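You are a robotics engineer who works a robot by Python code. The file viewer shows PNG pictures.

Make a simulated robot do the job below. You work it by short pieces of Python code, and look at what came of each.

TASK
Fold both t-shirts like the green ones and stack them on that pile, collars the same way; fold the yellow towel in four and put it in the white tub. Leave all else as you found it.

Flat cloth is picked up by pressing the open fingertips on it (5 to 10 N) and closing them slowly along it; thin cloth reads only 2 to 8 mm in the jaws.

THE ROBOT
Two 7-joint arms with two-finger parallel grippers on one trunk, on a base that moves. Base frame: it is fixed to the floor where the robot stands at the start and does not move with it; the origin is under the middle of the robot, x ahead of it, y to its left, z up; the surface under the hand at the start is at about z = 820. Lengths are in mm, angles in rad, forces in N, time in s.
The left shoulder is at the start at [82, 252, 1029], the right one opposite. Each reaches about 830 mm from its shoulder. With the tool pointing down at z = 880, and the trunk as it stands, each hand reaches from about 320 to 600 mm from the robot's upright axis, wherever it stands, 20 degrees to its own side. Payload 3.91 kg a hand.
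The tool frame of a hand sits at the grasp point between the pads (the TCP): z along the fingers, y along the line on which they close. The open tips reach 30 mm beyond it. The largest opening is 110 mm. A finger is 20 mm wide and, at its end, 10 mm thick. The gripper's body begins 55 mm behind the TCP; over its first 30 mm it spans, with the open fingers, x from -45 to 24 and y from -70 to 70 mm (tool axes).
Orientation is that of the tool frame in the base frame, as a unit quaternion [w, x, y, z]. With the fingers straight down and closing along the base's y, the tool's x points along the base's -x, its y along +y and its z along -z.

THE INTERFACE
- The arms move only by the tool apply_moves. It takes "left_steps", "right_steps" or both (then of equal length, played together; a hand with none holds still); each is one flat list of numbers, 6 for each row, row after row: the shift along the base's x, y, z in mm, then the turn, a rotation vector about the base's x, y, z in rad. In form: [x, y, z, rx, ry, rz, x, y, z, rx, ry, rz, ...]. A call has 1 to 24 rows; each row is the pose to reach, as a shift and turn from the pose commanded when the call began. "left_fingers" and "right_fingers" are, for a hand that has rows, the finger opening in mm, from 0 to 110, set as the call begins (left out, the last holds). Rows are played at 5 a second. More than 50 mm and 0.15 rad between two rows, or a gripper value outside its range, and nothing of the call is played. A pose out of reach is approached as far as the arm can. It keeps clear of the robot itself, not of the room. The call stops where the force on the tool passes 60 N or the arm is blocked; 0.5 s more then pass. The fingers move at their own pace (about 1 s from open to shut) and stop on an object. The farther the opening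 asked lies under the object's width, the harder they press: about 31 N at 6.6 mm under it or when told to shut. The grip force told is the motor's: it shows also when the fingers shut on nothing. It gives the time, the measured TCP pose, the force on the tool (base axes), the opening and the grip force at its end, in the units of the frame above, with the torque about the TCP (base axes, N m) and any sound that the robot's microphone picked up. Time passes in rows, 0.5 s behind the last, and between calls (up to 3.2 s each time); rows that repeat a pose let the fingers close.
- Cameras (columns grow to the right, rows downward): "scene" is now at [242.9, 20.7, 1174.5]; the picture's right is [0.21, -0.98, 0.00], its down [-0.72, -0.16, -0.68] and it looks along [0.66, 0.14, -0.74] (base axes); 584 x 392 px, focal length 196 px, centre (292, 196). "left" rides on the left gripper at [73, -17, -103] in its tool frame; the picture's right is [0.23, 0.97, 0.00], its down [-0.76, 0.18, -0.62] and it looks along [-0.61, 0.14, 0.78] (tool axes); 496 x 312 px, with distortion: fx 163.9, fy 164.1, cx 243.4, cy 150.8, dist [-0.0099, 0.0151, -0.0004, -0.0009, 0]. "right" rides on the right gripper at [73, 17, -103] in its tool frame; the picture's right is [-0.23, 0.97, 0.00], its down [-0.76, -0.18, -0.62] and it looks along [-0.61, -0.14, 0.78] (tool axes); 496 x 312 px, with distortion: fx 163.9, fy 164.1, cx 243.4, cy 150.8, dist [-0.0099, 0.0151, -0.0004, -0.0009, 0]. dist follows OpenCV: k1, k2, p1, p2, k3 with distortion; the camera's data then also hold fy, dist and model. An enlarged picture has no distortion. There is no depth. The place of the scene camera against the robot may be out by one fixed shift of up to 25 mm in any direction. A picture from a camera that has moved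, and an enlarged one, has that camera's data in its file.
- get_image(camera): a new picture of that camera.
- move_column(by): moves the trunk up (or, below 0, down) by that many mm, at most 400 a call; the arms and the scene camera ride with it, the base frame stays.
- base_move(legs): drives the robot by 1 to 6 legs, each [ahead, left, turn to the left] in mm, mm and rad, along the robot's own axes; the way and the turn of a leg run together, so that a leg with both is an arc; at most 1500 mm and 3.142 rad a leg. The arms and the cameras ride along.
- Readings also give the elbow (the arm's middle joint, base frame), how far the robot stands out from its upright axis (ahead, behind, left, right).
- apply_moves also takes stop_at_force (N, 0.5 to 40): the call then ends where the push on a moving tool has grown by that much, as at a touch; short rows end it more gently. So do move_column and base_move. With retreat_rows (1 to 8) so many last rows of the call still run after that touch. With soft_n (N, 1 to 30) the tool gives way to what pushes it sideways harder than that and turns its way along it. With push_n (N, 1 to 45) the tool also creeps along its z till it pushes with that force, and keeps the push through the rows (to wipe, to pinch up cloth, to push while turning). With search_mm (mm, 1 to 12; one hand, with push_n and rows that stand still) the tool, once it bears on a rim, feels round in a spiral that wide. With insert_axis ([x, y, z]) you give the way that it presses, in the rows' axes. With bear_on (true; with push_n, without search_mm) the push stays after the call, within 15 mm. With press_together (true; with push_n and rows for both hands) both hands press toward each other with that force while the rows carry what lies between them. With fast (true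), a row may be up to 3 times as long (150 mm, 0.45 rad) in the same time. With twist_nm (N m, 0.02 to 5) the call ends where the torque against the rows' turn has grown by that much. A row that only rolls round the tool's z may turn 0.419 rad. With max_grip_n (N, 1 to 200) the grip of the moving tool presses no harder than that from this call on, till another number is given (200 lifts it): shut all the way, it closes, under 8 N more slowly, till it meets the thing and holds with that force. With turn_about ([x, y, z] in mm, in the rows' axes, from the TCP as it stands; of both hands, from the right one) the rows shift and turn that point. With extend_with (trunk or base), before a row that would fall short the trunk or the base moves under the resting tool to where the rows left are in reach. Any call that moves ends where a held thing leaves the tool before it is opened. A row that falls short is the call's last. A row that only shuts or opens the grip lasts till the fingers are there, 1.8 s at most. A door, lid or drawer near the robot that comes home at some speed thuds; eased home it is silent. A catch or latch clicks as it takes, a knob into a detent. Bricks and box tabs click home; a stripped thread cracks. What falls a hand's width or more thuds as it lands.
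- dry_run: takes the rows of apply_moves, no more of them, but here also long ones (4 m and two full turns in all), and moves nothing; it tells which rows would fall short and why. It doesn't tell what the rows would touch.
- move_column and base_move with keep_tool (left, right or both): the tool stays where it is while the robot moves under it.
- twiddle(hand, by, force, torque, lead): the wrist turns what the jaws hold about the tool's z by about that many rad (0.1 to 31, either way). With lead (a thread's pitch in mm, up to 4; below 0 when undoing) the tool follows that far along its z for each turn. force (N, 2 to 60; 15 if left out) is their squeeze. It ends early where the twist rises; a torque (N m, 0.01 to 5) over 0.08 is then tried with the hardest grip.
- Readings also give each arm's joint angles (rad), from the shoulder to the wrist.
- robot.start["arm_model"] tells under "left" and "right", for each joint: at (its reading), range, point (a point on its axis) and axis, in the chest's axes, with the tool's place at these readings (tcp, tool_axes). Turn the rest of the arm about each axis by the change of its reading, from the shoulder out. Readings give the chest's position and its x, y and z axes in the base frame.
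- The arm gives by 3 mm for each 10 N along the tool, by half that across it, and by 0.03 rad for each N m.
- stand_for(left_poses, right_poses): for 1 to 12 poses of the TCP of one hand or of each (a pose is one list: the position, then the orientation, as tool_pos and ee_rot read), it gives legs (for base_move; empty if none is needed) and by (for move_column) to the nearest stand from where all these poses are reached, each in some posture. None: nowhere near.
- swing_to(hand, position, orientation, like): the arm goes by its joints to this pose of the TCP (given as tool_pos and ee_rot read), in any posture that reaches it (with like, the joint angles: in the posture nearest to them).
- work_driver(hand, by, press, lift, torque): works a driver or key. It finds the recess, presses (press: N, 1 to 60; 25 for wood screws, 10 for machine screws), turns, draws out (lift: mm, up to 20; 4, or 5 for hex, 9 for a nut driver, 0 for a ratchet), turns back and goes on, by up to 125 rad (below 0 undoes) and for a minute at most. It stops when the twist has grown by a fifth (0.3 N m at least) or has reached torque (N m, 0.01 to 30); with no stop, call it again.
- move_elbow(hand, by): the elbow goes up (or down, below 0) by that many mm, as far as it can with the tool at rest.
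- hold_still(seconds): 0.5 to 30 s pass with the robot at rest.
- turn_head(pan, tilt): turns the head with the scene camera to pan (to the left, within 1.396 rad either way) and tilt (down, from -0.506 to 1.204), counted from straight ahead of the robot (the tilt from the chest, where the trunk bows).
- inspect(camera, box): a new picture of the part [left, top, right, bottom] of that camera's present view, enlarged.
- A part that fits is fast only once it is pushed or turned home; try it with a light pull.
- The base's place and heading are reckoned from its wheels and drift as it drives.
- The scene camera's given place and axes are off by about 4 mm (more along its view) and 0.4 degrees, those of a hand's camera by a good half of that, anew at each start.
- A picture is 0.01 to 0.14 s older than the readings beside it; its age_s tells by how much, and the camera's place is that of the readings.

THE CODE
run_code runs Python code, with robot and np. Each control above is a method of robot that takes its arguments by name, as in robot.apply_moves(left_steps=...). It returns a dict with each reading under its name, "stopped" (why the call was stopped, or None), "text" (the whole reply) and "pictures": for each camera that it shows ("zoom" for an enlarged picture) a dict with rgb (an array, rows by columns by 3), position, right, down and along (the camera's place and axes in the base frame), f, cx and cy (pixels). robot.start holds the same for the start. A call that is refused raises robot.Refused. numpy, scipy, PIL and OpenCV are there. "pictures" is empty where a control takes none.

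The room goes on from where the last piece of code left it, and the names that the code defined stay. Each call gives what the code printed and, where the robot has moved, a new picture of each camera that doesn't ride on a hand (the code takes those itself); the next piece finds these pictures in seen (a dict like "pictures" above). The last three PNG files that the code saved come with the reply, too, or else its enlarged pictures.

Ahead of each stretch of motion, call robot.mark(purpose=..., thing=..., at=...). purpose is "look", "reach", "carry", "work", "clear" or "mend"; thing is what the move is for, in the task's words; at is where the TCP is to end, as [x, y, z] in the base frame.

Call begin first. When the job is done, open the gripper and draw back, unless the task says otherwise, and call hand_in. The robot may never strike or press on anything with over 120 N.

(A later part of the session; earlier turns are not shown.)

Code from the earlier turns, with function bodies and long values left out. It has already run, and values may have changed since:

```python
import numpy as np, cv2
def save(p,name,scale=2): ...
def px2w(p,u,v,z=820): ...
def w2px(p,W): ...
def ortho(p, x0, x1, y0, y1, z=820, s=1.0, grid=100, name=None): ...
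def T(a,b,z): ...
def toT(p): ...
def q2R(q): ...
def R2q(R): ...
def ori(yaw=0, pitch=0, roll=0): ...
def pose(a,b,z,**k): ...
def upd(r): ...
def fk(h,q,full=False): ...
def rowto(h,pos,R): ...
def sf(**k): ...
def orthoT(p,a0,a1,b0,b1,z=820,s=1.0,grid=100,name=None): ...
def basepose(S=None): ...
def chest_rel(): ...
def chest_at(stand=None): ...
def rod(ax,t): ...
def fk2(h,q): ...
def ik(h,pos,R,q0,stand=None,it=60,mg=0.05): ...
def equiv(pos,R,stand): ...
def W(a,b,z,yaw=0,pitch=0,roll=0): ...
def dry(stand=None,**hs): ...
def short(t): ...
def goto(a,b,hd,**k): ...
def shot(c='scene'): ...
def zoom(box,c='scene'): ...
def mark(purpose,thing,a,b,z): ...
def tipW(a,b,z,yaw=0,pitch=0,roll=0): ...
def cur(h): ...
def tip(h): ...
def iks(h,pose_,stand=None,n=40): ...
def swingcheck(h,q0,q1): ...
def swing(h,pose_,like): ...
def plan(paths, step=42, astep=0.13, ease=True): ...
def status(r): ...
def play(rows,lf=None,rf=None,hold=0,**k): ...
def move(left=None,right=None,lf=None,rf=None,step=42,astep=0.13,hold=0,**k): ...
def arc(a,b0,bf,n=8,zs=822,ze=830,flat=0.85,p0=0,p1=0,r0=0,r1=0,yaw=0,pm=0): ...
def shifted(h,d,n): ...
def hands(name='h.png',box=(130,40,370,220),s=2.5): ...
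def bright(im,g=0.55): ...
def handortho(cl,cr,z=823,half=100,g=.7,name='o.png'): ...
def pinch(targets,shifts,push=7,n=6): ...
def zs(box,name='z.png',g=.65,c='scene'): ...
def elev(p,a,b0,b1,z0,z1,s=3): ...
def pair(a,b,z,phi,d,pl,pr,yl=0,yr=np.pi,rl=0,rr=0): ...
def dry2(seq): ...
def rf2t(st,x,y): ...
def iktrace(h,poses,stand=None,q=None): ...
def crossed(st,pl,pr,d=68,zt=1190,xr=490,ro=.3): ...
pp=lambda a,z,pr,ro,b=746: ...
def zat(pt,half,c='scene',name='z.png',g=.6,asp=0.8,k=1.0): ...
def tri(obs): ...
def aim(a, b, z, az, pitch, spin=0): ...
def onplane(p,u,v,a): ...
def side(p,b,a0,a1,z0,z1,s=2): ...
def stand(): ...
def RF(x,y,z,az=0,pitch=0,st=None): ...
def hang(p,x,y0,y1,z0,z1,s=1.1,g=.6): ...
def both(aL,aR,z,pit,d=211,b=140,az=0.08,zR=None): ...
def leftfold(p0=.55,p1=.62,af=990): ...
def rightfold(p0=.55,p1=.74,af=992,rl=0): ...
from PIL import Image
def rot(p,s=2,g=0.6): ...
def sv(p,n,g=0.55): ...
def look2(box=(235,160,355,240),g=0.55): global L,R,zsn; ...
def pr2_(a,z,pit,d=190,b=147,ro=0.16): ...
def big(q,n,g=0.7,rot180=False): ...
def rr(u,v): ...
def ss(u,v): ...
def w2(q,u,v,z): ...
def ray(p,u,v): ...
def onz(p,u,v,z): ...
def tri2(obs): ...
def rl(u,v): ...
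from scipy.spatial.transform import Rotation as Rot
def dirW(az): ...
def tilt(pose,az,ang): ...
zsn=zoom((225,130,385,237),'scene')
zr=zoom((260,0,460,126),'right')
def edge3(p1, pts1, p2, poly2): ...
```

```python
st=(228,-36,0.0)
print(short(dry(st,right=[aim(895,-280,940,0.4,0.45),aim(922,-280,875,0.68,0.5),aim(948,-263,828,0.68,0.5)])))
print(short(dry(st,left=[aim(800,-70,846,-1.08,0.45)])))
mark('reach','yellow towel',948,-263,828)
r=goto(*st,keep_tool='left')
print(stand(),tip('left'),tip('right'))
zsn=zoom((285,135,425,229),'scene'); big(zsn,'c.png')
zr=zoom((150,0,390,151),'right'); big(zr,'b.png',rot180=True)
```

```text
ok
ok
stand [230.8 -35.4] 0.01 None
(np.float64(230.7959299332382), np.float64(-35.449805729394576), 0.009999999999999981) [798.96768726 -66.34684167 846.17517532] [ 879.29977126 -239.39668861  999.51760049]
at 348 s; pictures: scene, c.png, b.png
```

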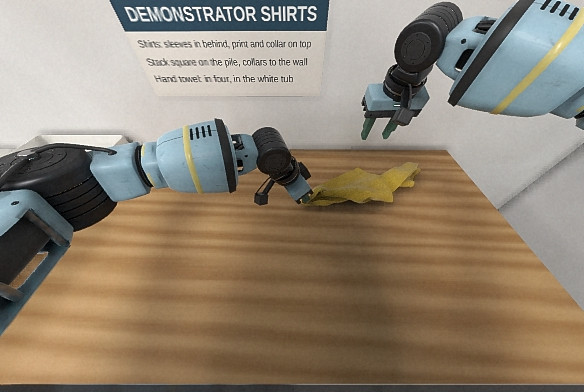

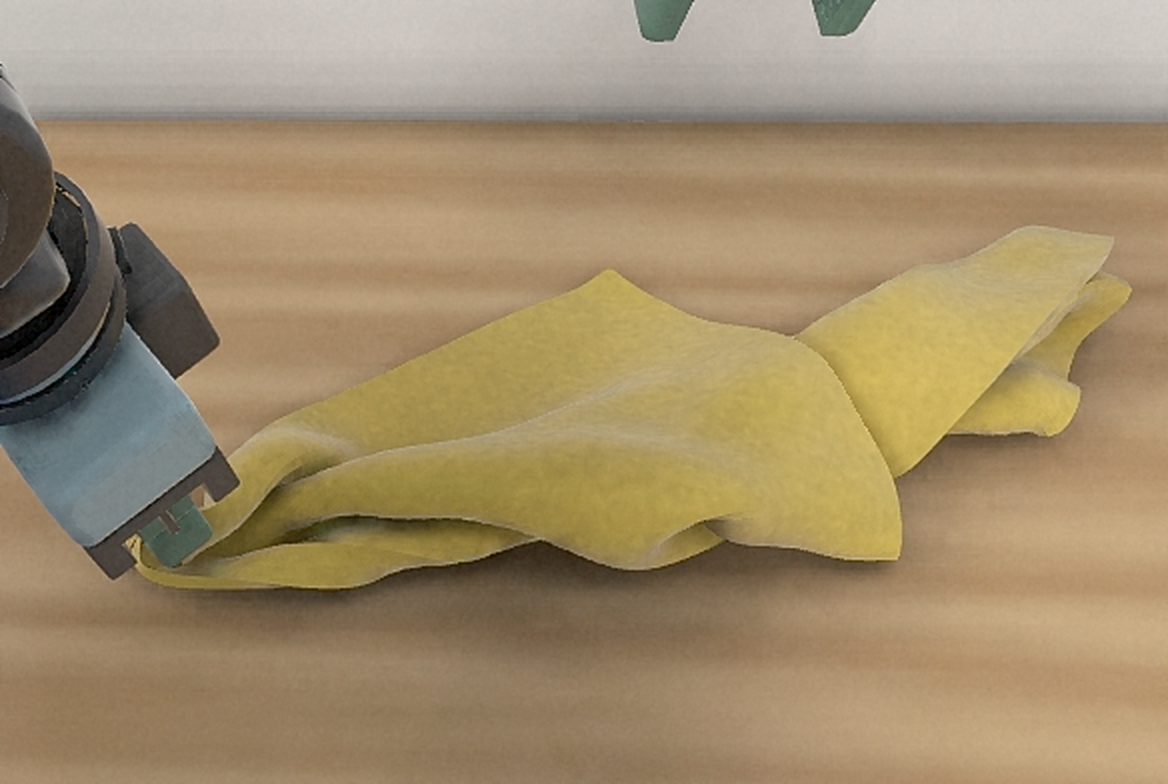

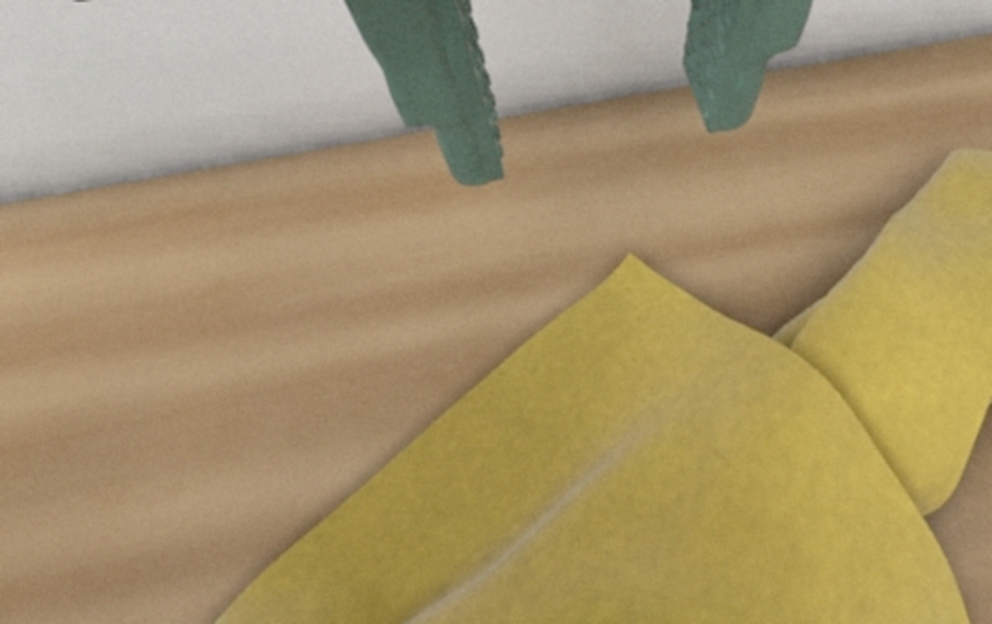

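```python
print('C2',tri2([ss(610,268),rr(630,253)]))
for n,u,v in (('C2',630,253),('side',720,316),('held',530,343),('held',400,455)): print(n,np.round(onz(*rr(u,v),825),1))
c=onz(*rr(630,253),825); s=onz(*rr(720,316),826); h_=onz(*rr(400,455),825)
e=(c-h_)[:2]; e/=np.linalg.norm(e); u=(s-c)[:2]; u/=np.linalg.norm(u); print(e,u,np.arctan2(e[1],e[0]),np.arctan2(-u[1],-u[0]))
```

```text
C2 (array([ 960. , -257.1,  827.2]), [0.7, 0.7])
C2 [ 962.1 -256.9  825. ]
side [ 922.3 -287.1  825. ]
held [ 930.5 -205.5  825. ]
held [ 899.5 -152.5  825. ]
[ 0.51414068 -0.85770587] [-0.80233195 -0.59687808] -1.0307908607022698 0.6396043912529902
at 348 s; pictures: none, as the robot has not moved
```

```python
g1=aim(905,-262,930,0.35,0.38)
g0=tilt(aim(936,-264,850,0.62,0.45),0.62,0.09); g00=tilt(aim(940,-261,838,0.62,0.45),0.62,0.09)
g=tilt(aim(942,-260,830,0.62,0.45),0.62,0.09)
print(short(dry(None,right=[g1,g0,g])))
r=move(right=[g1,g0,g00],rf=40,step=36)
zr=zoom((140,20,360,160),'right'); big(zr,'a.png',rot180=True)
pinch({'right':g},{'right':(-8,12,-1)},push=7)
zr=zoom((140,20,360,160),'right'); big(zr,'b.png',rot180=True)
```

```text
ok
t=350.0  l: tip [799.1 -66.4 846.1] F [ 0.  -0.4  0.2] gap 3.8 | r: tip [ 941.1 -261.8  838.5] F [0.1 0.2 0.2] gap 40.4 |  right joints allow a turn about the tool's z of: [3.142, -2.793]
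t=351.6  l: tip [798.7 -66.4 846.2] F [-0.1 -0.3  0.2] gap 3.8 | r: tip [ 944.1 -257.8  824.8] F [-1.5 -1.2  5.2] gap 40.4 |  right joints allow a turn about the tool's z of: [3.142, -2.793]
t=353.2  l: tip [798.7 -66.4 846.3] F [ 0.1 -0.3  0.3] gap 3.8 | r: tip [ 938.1 -245.2  825.7] F [ 2.  -1.8  8.1] gap 2.8 |  right joints allow a turn about the tool's z of: [3.142, -2.793]
at 353 s; pictures: scene, a.png, b.png
```

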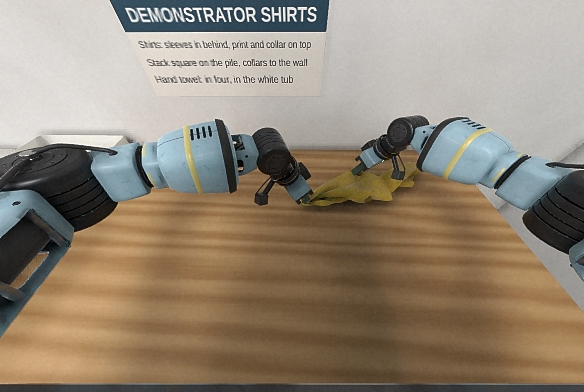

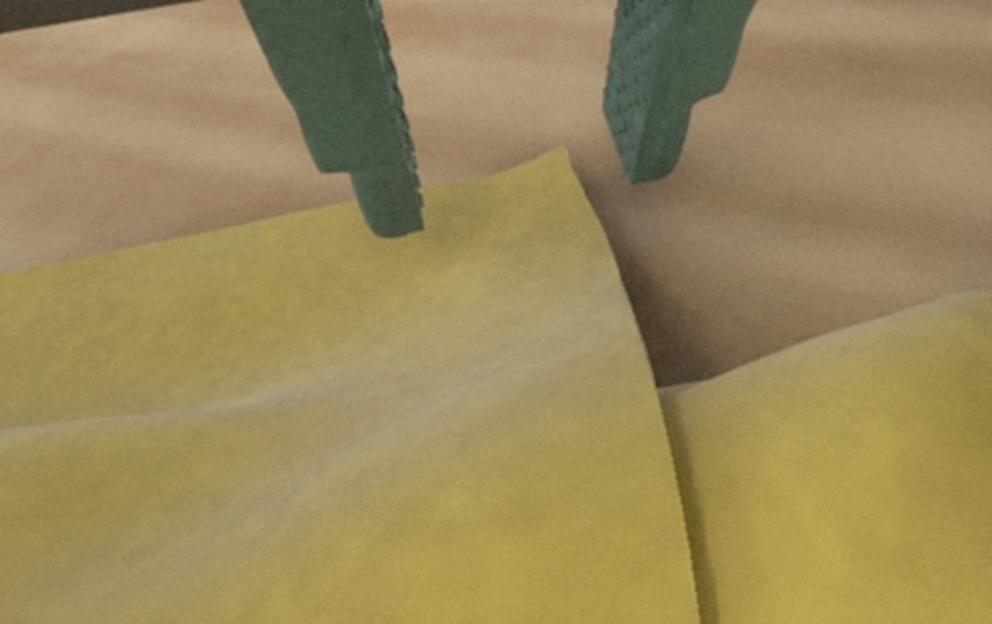

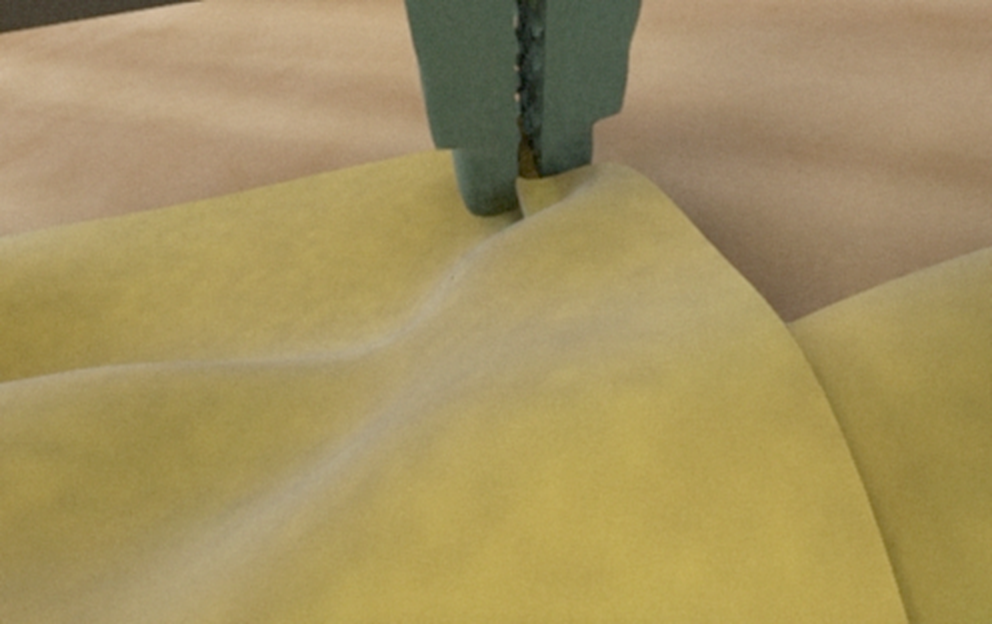

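```python
def bar(a,b,z,psi=0,phi=0,d=232,tl=0.5,pr=0.45,phl=None,dz=0,azl=-np.pi/2):
    n=np.array([-np.sin(psi),np.cos(psi)])
    lat=dirW(psi+np.pi/2)
    def mk(pose,ph):
        p,Rr=pose; t=np.array(p)+Rr.apply([0,0,30.]); R2=Rot.from_rotvec(-lat*ph)*Rr
        return (t-R2.apply([0,0,30.]),R2)
    Lp=mk(aim(a+n[0]*d/2,b+n[1]*d/2,z+dz,psi+azl,tl),phi if phl is None else phl)
    Rp=mk(aim(a-n[0]*d/2,b-n[1]*d/2,z,psi,pr),phi)
    return Lp,Rp
def LR(Q): return dict(left=[q[0] for q in Q],right=[q[1] for q in Q])
Q=[bar(865,-152,880,0.6,0.05,228),bar(850,-125,1000,0.42,0.3,230),bar(835,-85,1150,0.2,0.6,232),bar(830,-45,1300,0.0,0.85,232),bar(830,-35,1400,0,0.95,232)]
print(short(dry(None,**LR(Q))))
for q in Q: print([np.round(x[1].apply([0,0,1]),2) for x in q])
```

```text
ok
[array([ 0.38, -0.29, -0.88]), array([ 0.32,  0.35, -0.88])]
[array([ 0.5 , -0.22, -0.84]), array([ 0.54,  0.41, -0.73])]
[array([ 0.65, -0.23, -0.72]), array([ 0.79,  0.36, -0.5 ])]
[array([ 0.75, -0.32, -0.58]), array([ 0.94,  0.22, -0.27])]
[array([ 0.8 , -0.3 , -0.51]), array([ 0.96,  0.22, -0.17])]
at 353 s; pictures: scene
```

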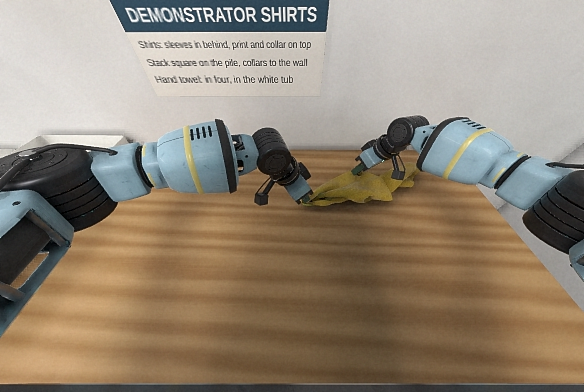

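```python
mark('work','yellow towel',830,-35,1400)
r=move(**LR(Q),step=40)
p=shot('scene'); big(p,'c.png',0.8)
R=shot('right'); L=shot('left')
a=rot(L,2,0.8);b=rot(R,2,0.8)
im=Image.new('RGB',(a.width,a.height*2)); im.paste(a,(0,0)); im.paste(b,(0,a.height)); im.save('h.png')
```

```text
t=356.8  l: tip [ 830.3   81.3 1399.3] F [-0.6 -1.  -0.5] gap 3.6 | r: tip [ 828.3 -149.6 1395.4] F [0.5 0.8 0. ] gap 2.8 |  left joints allow a turn about the tool's z of: [2.094, -3.84] right joints allow a turn about the tool's z of: [2.793, -2.443]
at 358 s; pictures: scene, c.png, h.png
```

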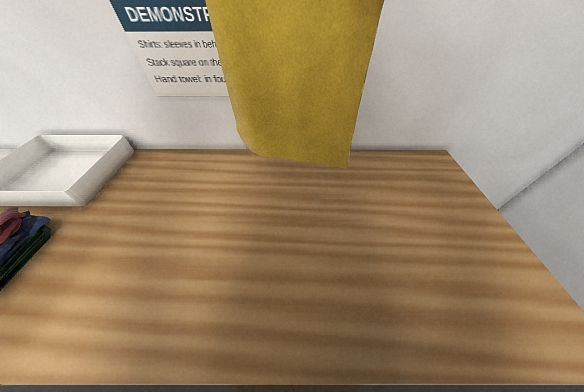

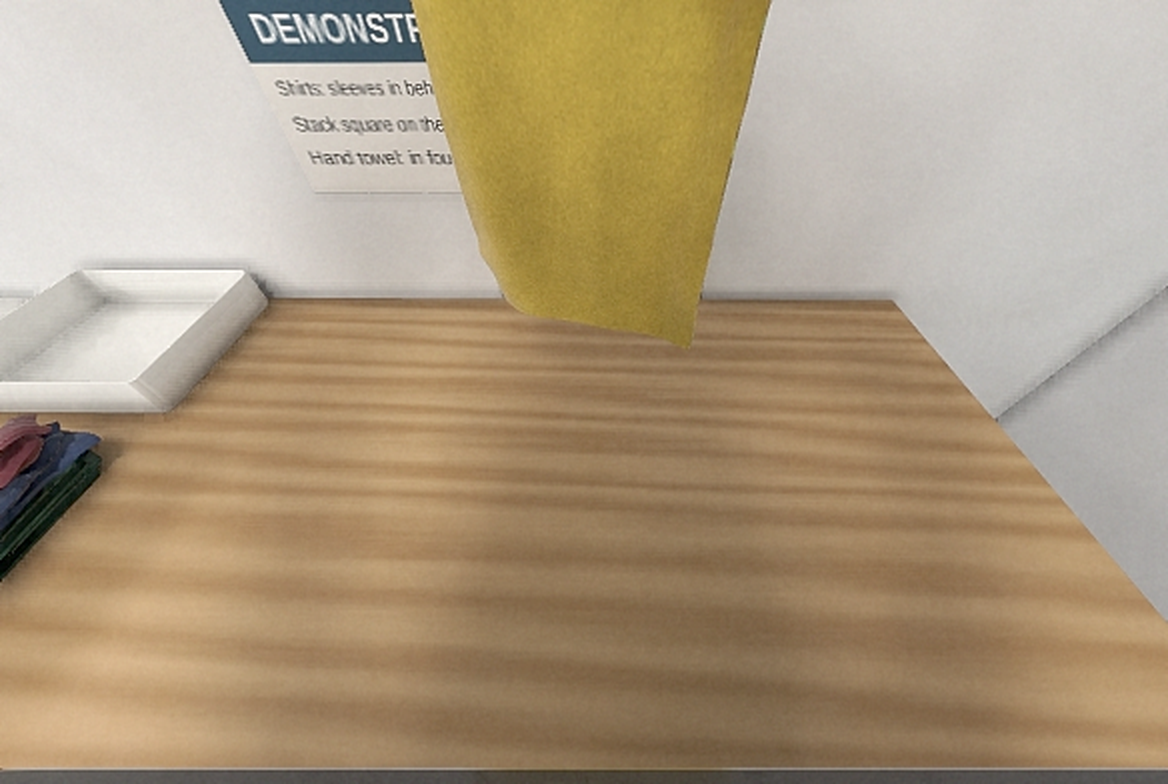

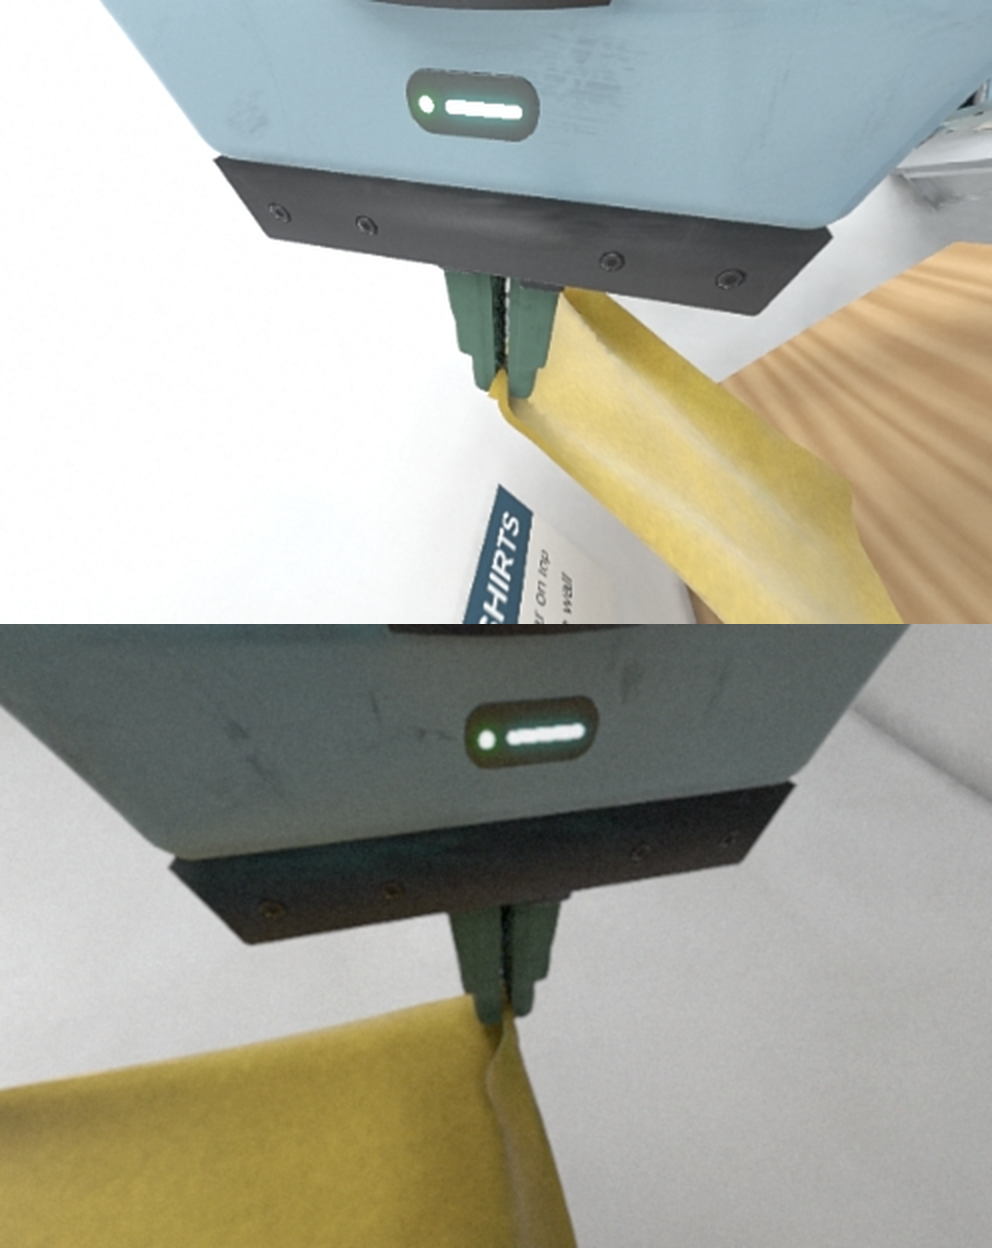

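```python
def ona(p,u,v,a):
    o=np.array(p['position']);d=ray(p,u,v); o_=toT(o); d_=toT(o+d)-o_
    return o_+d_*(a-o_[0])/d_[0]
zsn=zoom((215,90,375,197),'scene'); big(zsn,'c.png',0.8)
for a_ in (800,830,860):
    print(a_,[np.round(ona(p,u/2,v/2,a_)) for u,v in ((690,347),(610,327),(525,313),(480,250),(413,0),(769,0))])
```

```text
800 [array([ 800., -160.,  942.]), array([800., -59., 974.]), array([800.,  39., 994.]), array([ 800.,   75., 1072.]), array([ 800.,   84., 1248.]), array([ 800., -150., 1248.])]
830 [array([ 830., -171.,  915.]), array([830., -62., 949.]), array([830.,  45., 971.]), array([ 830.,   84., 1055.]), array([ 830.,   94., 1246.]), array([ 830., -160., 1246.])]
860 [array([ 860., -182.,  888.]), array([860., -64., 925.]), array([860.,  51., 948.]), array([ 860.,   93., 1039.]), array([ 860.,  103., 1244.]), array([ 860., -170., 1244.])]
at 361 s; pictures: c.png
```

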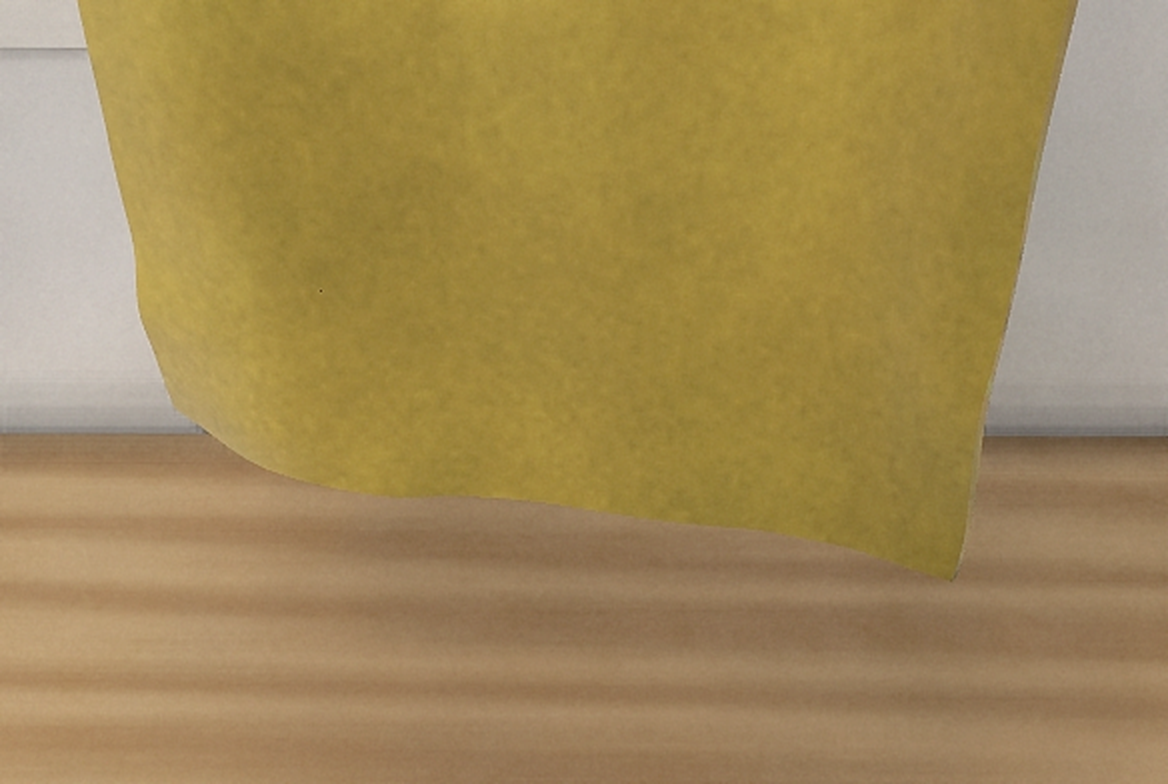

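```python
Q1=[bar(900,-35,1355,0,0.95,234),bar(962,-35,1300,0,0.92,234),bar(948,-35,1268,0,0.88,234),bar(880,-35,1228,0,0.8,234),bar(780,-35,1165,0,0.62,234),bar(690,-35,1085,0,0.4,234)]
Q2=[bar(700,-35,1050,0,0.38,234),bar(770,-35,1015,0,0.3,234),bar(835,-35,950,0,0.2,234),bar(875,-35,880,0,0.08,234),bar(885,-35,840,0,0.0,234)]
print(short(dry(None,**LR(Q1+Q2))))
```

```text
ok
at 361 s; pictures: scene
```

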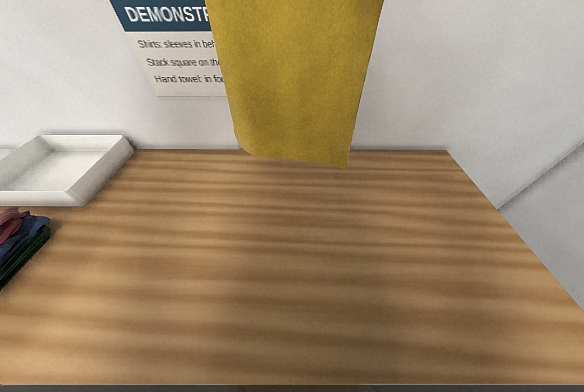

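```python
mark('work','yellow towel',690,-35,1085)
r=move(**LR(Q1),step=34)
def views(g=0.8):
    global p,L,R
    p=shot('scene'); big(p,'c.png',g)
    R=shot('right'); L=shot('left')
    a=rot(L,2,g);b=rot(R,2,g)
    im=Image.new('RGB',(a.width,a.height*2)); im.paste(a,(0,0)); im.paste(b,(0,a.height)); im.save('h.png')
views()
```

```text
t=364.8  l: tip [ 690.3   81.2 1084.8] F [-0.1 -3.5 -0.1] gap 3.6 | r: tip [ 690.2 -152.1 1084.9] F [0.1 3.3 0.2] gap 2.8 |  left joints allow a turn about the tool's z of: [2.618, -3.316] right joints allow a turn about the tool's z of: [1.396, -4.887]
at 366 s; pictures: scene, c.png, h.png
```

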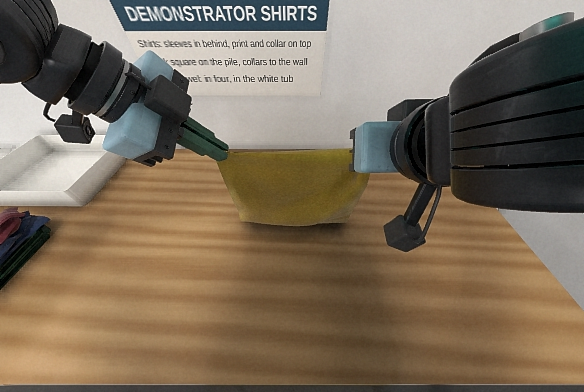

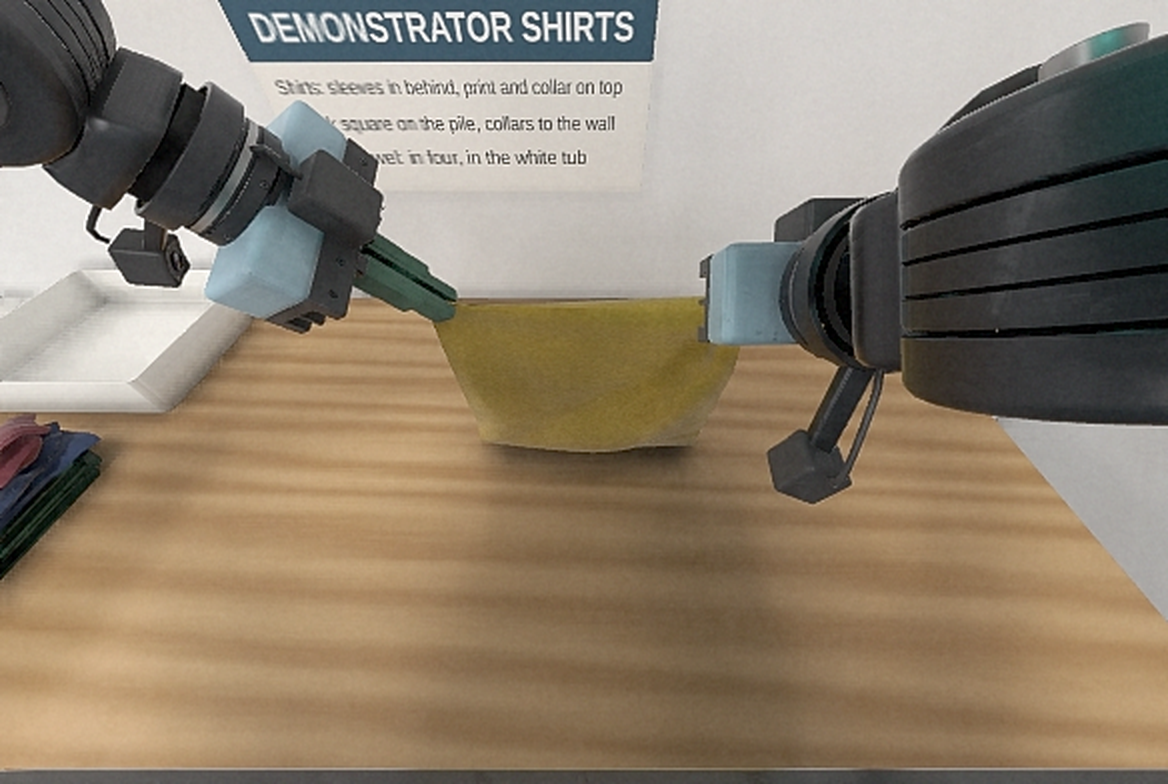

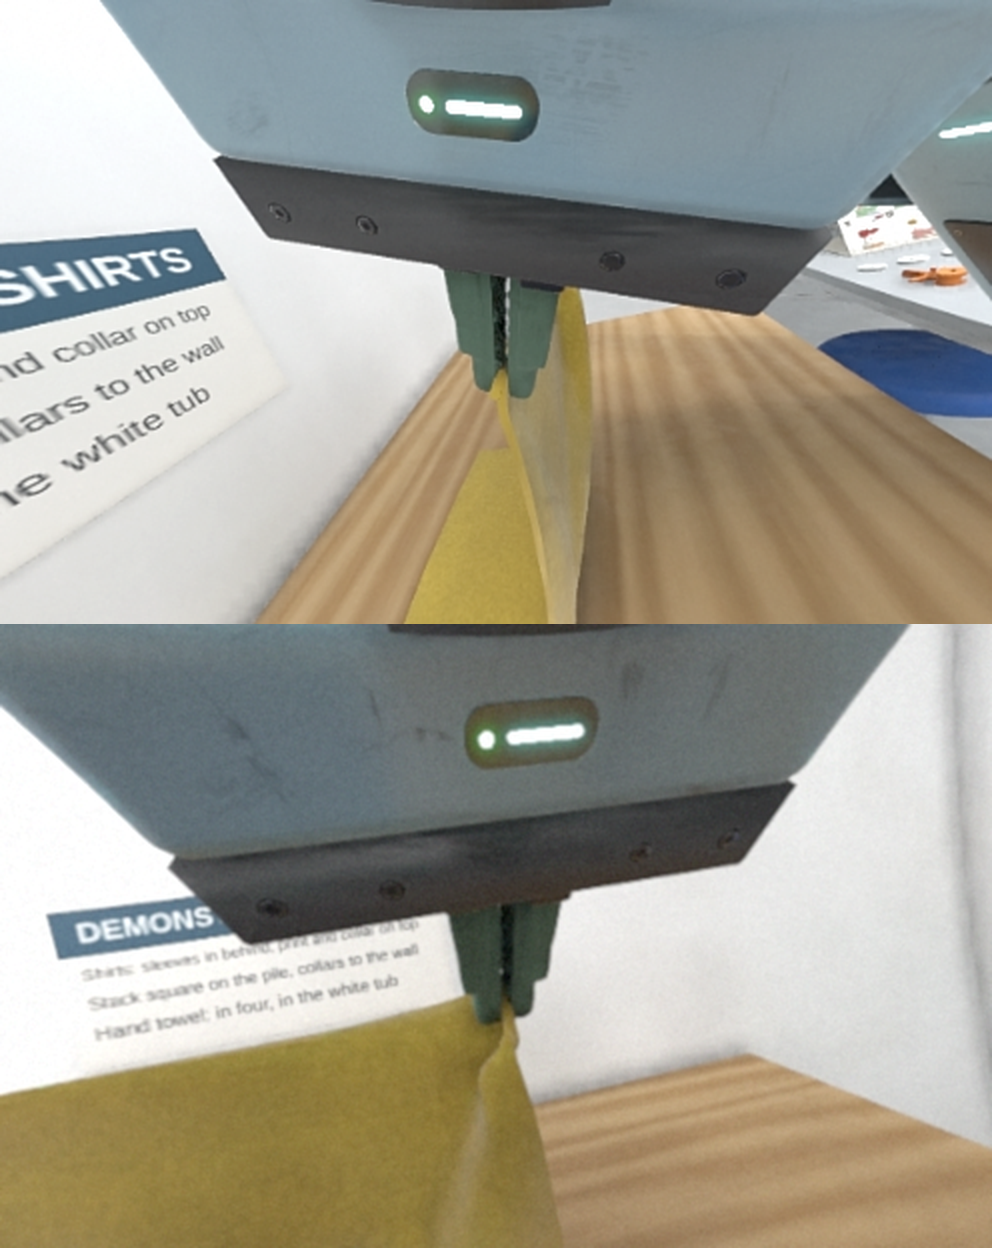

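```python
def hl(u,v): return (L,(992-u)/2-0.5,(624-v)/2-0.5)
def hr(u,v): return (R,(992-u)/2-0.5,(624-(v-624))/2-0.5)
for n,u,v in (('corner',480,450),('edge',445,530),('edge',407,621),('side',508,449)): print(n,np.round(onz(*hl(u,v),824),1))
for u,v in ((482,441),(590,452),(692,445)): print(np.round(onz(p,u/2,v/2,830),1))
zl=zoom((200,0,330,110),'left'); big(zl,'a.png',rot180=True)
```

```text
corner [ 863.5 -173.1  824. ]
edge [871.2 -41.5 824. ]
edge [874.8  48.7 824. ]
side [ 816.5 -169.9  824. ]
[734.5 109.2 830. ]
[717.4 -36.6 830. ]
[ 728.7 -173.4  830. ]
at 366 s; pictures: a.png
```

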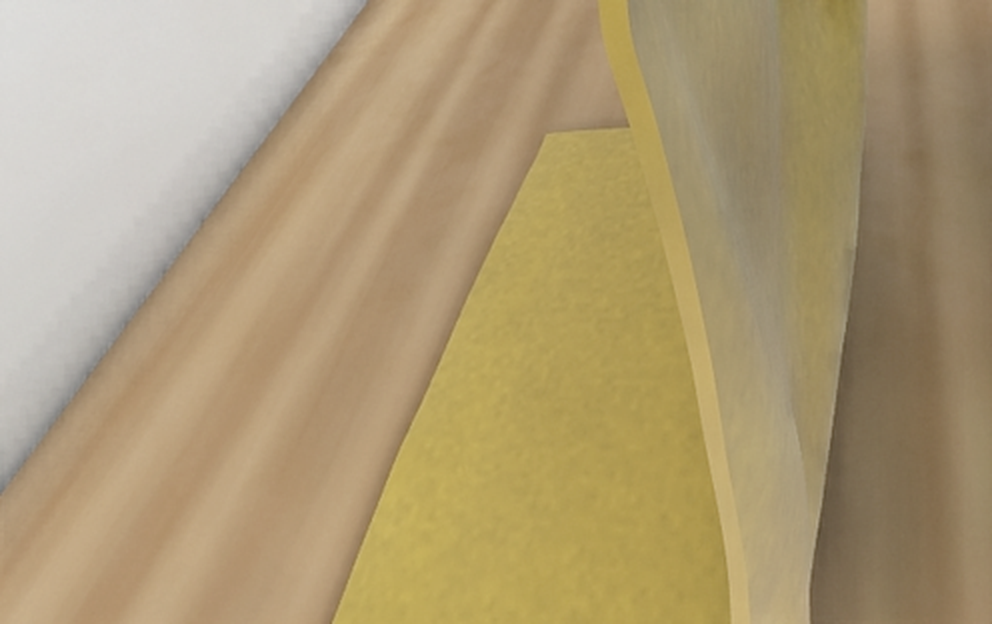

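```python
mark('work','yellow towel',850,-30,838)
Q2=[bar(676,-33,1048,0,0.36,230),bar(695,-31,1012,0,0.32,230),bar(765,-30,975,0,0.25,230),bar(815,-30,918,0,0.15,230),bar(836,-30,868,0,0.05,230)]
print(short(dry(None,**LR(Q2))))
r=move(**LR(Q2),step=32)
views()
```

```text
ok
t=368.5  l: tip [835.8  85.8 868.8] F [-0.1 -1.5 -0.1] gap 3.6 | r: tip [ 836.2 -145.7  867.8] F [0.3 1.  0.2] gap 2.8 |  left joints allow a turn about the tool's z of: [2.094, -4.363] right joints allow a turn about the tool's z of: [2.793, -4.538]
at 368 s; pictures: scene, c.png, h.png
```

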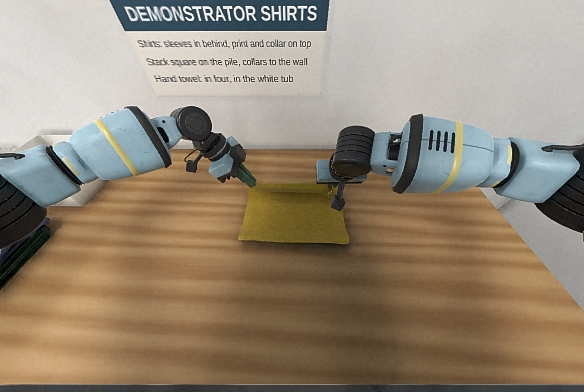

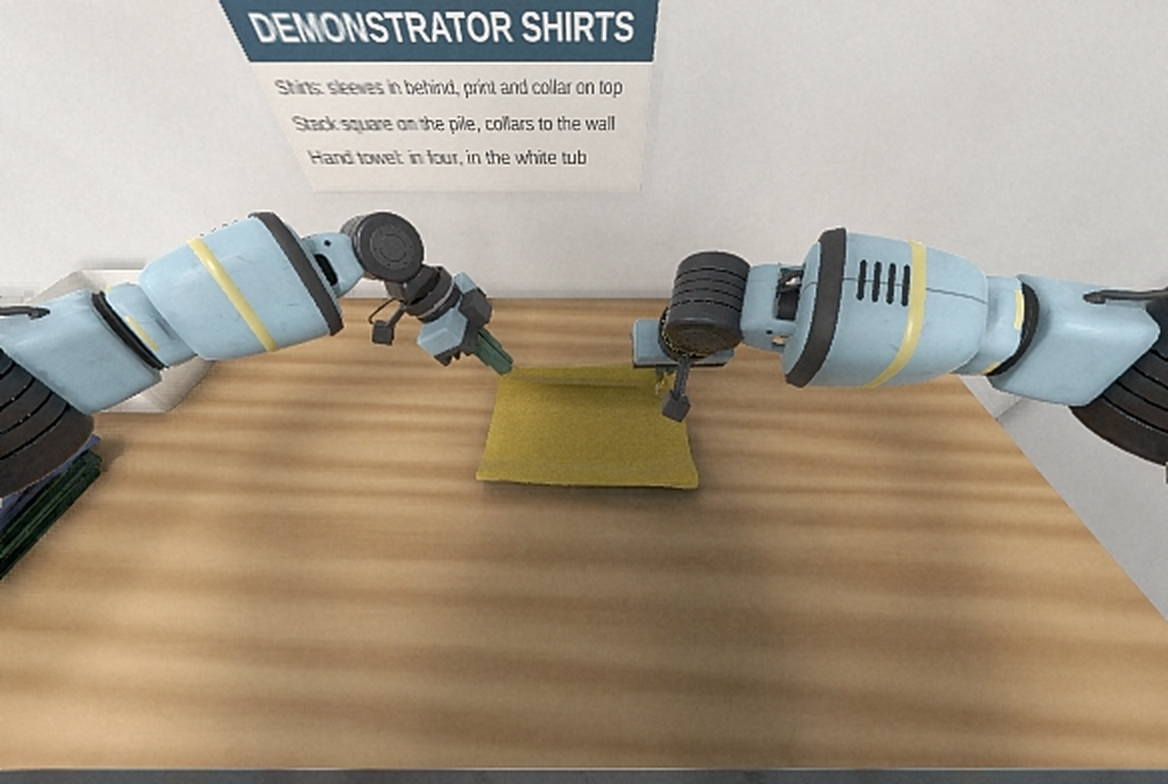

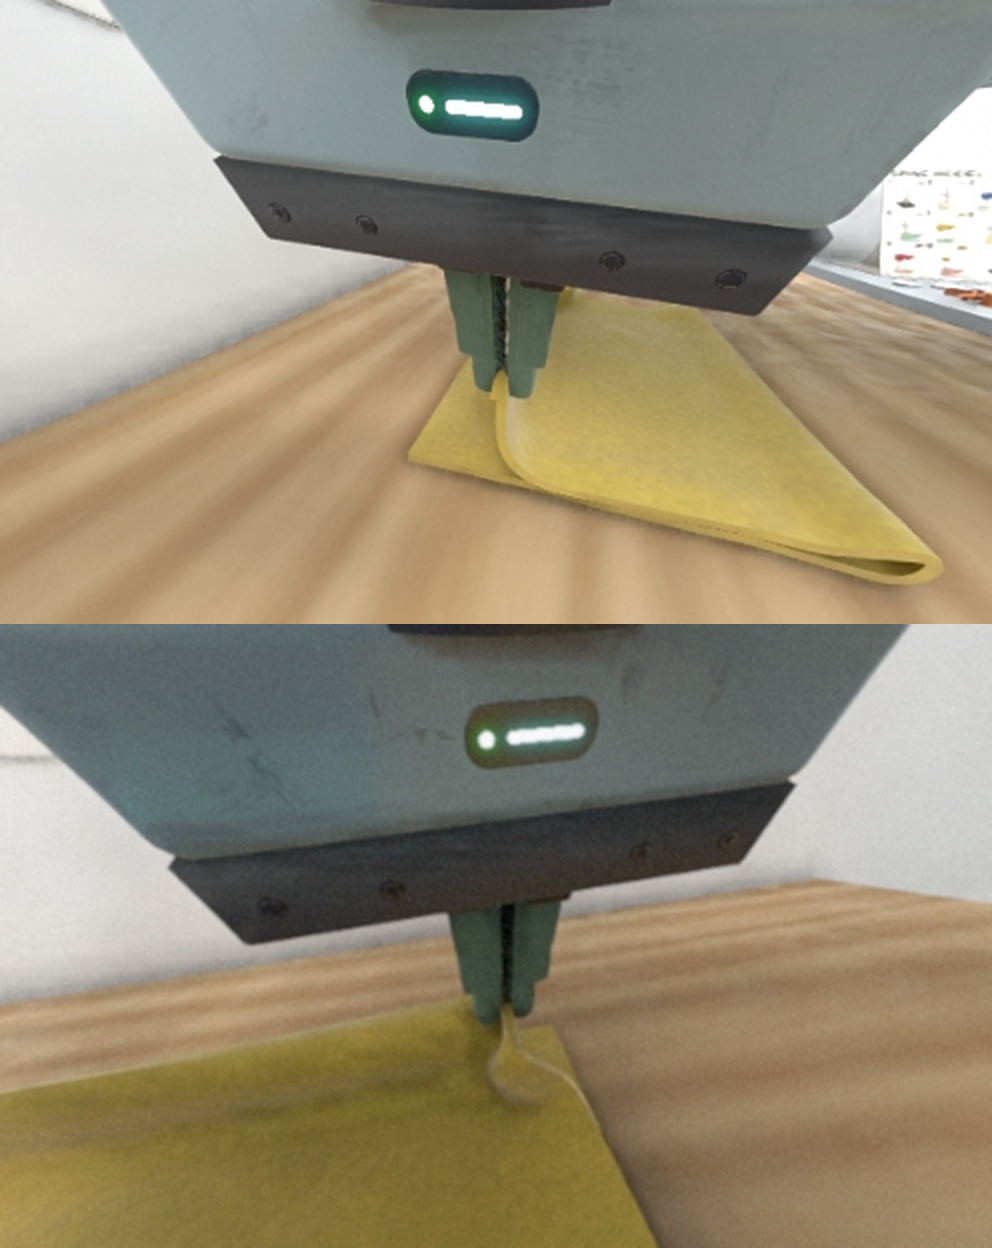

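```python
print('L corner',np.round(onz(*hl(409,460),821),1),'R corner',np.round(onz(*hr(552,1026),824),1))
print('fold L',np.round(onz(*hl(941,568),828),1), 'side',np.round(onz(*hl(700,532),821),1))
def onb(p,u,v,b):
    o=np.array(p['position']);d=ray(p,u,v); o_=toT(o); d_=toT(o+d)-o_
    return o_+d_*(b-o_[1])/d_[1]
E=[np.round(onb(*hl(u,v),107),1) for u,v in ((492,400),(499,383),(500,410),(500,445),(508,468),(530,485),(570,496),(700,520))]
print(E, np.cumsum([np.linalg.norm(a-b) for a,b in zip(E,E[1:])]))
print([np.round(onz(p,u/2,v/2,828),1) for u,v in ((477,479),(590,487),(698,487))])
```

```text
L corner [878.  101.4 821. ] R corner [ 863.7 -176.   824. ]
fold L [668. 101. 828.] side [746.1 105.5 821. ]
[array([836.8, 107. , 869.3]), array([834.4, 107. , 877.8]), array([833.3, 107. , 865.1]), array([832.3, 107. , 847.2]), array([828. , 107. , 835.3]), array([817.7, 107. , 828.1]), array([800.1, 107. , 826.8]), array([748.7, 107. , 829.3])] [  8.83232699  21.57987577  39.50778697  52.16084984  64.72787017
  82.37581623 133.83657798]
[array([678.5, 106.3, 828. ]), array([667.8, -36.1, 828. ]), array([ 668.1, -170.2,  828. ])]
at 368 s; pictures: none, as the robot has not moved
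```

```python
Q3=[bar(847,-33,848,-0.015,0.02,229),bar(853,-33.5,836,-0.02,0.0,229)]
r=move(**LR(Q3),step=16)
views()
def f2(b,z,roll,pn=0.4,pf=0.15,an=697,af=848,db=0): return tipW(an,b+db,z,0,pn,roll),tipW(af,b,z,0,pf,roll)
for pn,pf in ((0.4,0.15),(0.25,0.05),(0.55,0.25)):
    F=[f2(-165,880,0.1,pn,pf),f2(-160,830,0.14,pn,pf),f2(-125,890,0.05,pn,pf),f2(-35,940,-0.12,pn,pf),f2(45,890,-0.3,pn,pf),f2(75,845,-0.35,pn,pf)]
    print(pn,pf,short(dry(None,left=[aim(800,60,900,-1.0,0.45)]+[q[0] for q in F],right=[tipW(850,-165,880,0,0.3)]+[q[1] for q in F])))
```

```text
t=369.7  l: tip [854.9  80.4 836. ] F [-0.3 -1.1  1. ] gap 3.6 | r: tip [ 850.6 -147.6  836.4] F [0.4 0.8 0.7] gap 2.8 |  left joints allow a turn about the tool's z of: [1.92, -4.363] right joints allow a turn about the tool's z of: [2.793, -4.363]
0.4 0.15 right hand row 6, 7 row 6: the arm would meet the robot's body; short by 45.0 mm and 0.087 rad
0.25 0.05 right hand row 6, 7 row 6: the arm would meet the robot's body; short by 65.0 mm and 0.122 rad
0.55 0.25 right hand row 6, 7 row 6: the arm would meet the robot's body; short by 30.0 mm and 0.052 rad
at 370 s; pictures: scene, c.png, h.png
```

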